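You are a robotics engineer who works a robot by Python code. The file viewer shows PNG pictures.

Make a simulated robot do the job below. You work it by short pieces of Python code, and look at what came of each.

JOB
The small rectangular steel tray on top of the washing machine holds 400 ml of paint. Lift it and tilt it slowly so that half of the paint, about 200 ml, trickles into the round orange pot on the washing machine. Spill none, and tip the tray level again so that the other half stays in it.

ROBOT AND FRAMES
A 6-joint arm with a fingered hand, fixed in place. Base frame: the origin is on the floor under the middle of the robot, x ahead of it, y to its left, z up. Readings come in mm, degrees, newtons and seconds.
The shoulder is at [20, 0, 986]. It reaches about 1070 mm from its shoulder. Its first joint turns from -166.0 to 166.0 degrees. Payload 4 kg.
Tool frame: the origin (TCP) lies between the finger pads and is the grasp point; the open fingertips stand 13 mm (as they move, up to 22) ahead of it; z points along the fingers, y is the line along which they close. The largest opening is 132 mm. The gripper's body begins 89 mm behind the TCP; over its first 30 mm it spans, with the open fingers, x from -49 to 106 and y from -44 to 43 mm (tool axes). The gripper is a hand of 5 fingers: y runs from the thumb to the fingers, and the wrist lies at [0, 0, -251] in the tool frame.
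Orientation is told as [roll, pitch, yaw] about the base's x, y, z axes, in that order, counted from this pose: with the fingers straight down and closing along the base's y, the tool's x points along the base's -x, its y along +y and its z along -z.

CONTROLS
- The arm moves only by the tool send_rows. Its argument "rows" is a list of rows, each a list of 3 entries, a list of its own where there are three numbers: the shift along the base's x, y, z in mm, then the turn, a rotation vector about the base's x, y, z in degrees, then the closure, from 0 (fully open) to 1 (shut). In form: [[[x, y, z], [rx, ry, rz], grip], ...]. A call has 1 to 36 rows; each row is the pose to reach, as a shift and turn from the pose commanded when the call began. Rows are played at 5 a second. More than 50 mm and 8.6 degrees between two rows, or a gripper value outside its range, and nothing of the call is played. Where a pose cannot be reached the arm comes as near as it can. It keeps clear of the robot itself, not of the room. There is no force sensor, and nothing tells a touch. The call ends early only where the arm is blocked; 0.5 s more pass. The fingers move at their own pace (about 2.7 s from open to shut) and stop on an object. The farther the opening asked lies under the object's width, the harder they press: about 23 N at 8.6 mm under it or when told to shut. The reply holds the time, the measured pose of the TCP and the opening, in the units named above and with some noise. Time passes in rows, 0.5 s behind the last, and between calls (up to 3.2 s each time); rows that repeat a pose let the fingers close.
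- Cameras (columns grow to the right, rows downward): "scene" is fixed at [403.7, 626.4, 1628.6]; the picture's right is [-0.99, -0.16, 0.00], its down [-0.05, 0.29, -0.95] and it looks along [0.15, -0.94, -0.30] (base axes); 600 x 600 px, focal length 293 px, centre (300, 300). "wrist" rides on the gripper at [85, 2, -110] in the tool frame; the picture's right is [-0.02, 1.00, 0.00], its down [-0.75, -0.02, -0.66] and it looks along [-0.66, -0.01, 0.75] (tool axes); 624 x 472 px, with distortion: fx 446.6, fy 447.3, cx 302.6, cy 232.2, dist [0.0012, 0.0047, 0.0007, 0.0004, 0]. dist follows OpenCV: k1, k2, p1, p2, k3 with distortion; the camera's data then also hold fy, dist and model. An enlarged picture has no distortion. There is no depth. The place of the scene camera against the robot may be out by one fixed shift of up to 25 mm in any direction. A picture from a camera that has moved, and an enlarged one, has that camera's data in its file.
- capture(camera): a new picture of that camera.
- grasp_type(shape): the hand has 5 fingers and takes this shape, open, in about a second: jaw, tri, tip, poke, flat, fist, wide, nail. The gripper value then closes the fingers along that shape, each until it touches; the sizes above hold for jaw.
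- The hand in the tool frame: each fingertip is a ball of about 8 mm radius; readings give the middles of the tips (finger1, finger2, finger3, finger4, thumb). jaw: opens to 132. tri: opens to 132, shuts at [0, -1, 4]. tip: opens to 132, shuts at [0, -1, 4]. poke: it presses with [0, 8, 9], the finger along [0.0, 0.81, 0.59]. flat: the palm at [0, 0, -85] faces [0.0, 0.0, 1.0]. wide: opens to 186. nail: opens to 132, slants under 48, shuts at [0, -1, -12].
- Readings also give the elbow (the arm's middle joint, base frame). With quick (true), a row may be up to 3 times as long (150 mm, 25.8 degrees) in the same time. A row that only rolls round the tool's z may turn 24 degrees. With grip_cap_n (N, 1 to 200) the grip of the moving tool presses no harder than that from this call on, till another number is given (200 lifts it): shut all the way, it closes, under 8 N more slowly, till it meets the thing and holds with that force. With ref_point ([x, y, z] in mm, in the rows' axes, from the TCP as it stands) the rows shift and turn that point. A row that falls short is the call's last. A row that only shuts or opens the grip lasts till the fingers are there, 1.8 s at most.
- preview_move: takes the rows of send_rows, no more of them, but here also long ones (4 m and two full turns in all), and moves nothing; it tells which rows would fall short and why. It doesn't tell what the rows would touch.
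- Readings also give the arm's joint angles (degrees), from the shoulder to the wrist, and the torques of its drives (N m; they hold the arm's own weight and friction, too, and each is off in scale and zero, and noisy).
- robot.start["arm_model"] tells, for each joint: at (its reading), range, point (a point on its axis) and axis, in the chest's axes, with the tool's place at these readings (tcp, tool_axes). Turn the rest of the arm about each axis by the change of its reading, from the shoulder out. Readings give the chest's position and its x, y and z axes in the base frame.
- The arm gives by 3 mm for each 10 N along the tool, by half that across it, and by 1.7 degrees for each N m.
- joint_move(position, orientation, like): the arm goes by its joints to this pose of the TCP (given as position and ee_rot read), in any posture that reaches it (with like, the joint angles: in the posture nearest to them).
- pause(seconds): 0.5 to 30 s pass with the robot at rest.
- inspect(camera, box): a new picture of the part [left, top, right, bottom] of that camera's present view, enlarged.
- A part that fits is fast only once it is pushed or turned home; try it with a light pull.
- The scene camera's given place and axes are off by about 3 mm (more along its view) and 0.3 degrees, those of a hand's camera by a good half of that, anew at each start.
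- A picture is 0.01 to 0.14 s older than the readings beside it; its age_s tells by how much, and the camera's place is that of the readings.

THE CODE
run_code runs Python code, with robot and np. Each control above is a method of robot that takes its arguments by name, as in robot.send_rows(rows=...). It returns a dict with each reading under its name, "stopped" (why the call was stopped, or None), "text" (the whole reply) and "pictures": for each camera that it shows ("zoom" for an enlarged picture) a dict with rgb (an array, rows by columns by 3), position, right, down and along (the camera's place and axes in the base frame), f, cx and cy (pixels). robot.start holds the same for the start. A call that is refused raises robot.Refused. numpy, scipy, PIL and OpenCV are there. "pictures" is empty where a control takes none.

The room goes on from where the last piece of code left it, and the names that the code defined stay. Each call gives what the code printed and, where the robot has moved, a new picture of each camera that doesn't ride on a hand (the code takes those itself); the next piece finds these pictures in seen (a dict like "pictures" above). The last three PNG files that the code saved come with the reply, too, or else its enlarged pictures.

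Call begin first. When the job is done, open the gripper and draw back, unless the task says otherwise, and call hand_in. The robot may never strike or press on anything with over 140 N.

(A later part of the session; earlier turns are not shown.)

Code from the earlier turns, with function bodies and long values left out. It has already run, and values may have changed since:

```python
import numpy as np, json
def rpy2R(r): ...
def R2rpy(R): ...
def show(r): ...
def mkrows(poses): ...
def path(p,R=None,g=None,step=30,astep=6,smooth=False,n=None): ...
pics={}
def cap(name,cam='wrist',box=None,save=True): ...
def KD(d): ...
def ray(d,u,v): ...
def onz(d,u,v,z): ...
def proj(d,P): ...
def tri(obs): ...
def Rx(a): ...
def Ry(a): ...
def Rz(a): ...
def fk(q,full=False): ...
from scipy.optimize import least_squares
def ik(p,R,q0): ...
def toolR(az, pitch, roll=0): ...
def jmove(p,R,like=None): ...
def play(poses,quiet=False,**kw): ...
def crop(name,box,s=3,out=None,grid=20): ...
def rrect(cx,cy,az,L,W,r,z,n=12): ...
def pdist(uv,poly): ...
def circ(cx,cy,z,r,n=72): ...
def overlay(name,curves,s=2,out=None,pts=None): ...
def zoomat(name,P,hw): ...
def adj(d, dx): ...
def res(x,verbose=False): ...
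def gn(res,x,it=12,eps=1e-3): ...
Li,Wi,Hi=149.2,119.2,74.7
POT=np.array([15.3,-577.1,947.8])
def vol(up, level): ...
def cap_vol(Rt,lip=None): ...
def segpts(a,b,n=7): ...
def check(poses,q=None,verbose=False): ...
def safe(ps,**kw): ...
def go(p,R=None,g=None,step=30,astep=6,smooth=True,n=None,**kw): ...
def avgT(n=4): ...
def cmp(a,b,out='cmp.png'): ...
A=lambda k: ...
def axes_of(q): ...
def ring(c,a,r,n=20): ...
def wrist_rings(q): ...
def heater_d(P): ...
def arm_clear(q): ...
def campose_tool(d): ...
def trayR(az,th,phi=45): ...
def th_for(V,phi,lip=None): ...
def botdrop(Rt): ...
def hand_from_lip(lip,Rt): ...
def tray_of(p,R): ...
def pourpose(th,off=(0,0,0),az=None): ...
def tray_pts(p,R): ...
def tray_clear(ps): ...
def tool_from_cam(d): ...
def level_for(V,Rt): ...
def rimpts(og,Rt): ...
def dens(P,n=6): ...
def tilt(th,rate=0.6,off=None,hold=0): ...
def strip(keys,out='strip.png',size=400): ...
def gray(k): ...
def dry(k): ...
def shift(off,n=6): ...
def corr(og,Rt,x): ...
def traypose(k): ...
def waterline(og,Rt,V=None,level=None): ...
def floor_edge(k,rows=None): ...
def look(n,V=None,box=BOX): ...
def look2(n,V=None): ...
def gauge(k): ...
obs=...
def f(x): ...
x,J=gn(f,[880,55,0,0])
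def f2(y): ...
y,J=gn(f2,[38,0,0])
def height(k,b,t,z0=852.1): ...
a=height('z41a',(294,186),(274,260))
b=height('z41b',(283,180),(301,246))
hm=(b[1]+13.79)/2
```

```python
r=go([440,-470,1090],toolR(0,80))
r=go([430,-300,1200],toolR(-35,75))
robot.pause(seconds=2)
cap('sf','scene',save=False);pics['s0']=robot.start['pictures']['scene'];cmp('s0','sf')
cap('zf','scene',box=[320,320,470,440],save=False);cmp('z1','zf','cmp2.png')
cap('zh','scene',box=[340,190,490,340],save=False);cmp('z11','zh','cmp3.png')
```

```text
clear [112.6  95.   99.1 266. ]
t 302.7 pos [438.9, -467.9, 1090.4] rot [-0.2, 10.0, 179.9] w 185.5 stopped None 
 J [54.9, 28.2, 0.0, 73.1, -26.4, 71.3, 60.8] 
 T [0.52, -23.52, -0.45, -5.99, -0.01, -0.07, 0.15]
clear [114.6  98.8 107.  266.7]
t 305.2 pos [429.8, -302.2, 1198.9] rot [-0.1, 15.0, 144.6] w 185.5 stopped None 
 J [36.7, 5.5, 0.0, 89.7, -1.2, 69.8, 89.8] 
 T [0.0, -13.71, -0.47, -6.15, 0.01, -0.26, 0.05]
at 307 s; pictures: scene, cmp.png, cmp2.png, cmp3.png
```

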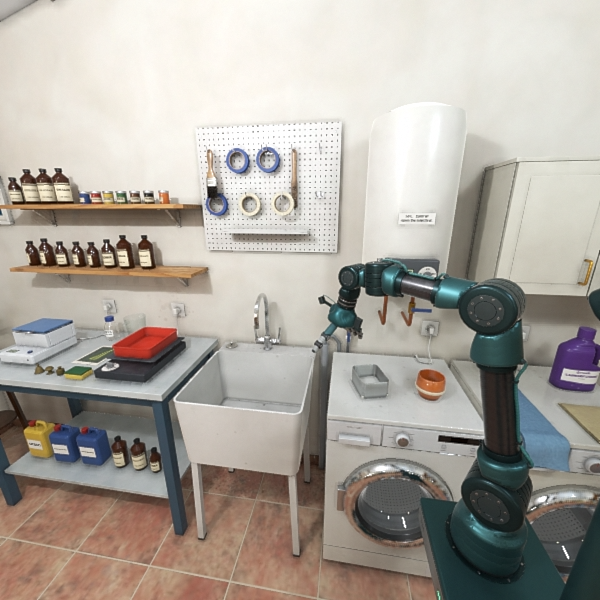

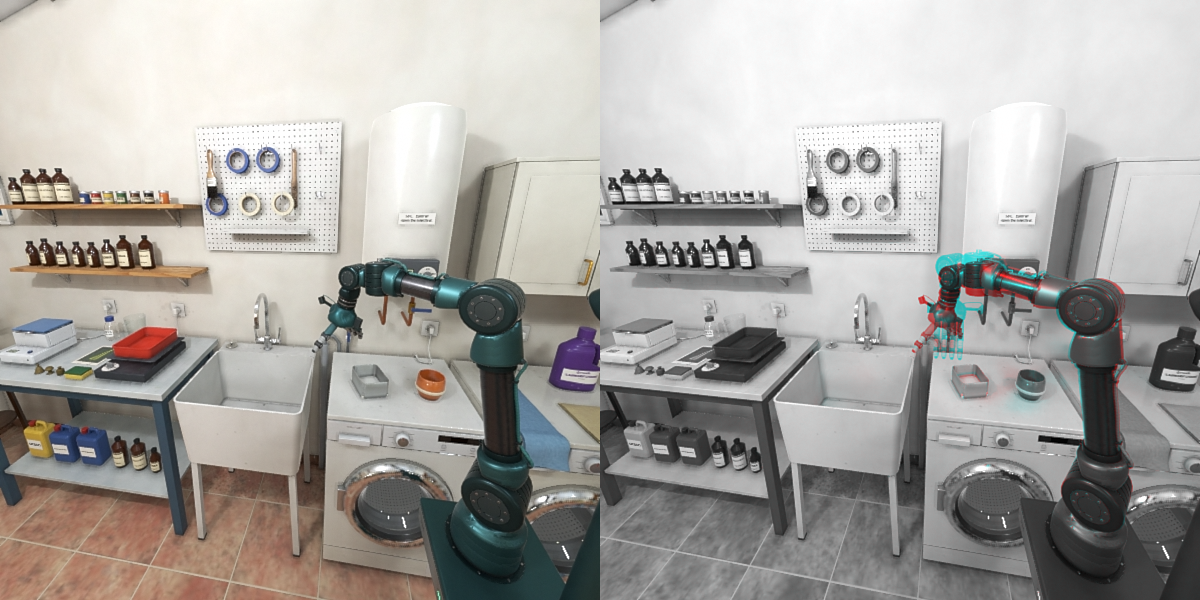

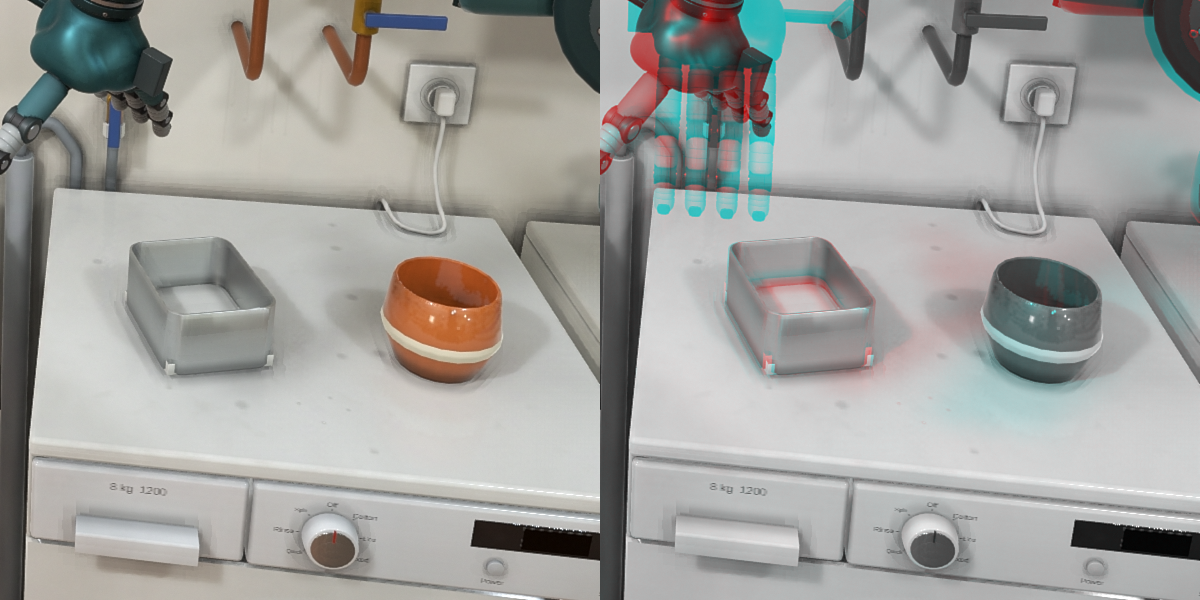

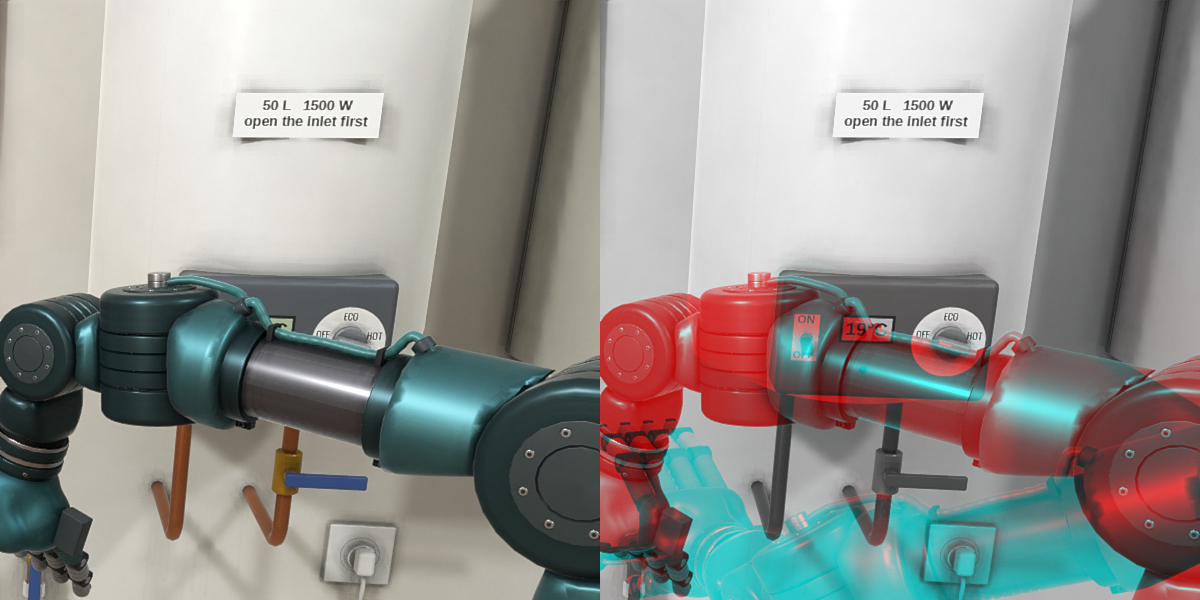

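Request:
hand_in()

```text
Handed in.
```

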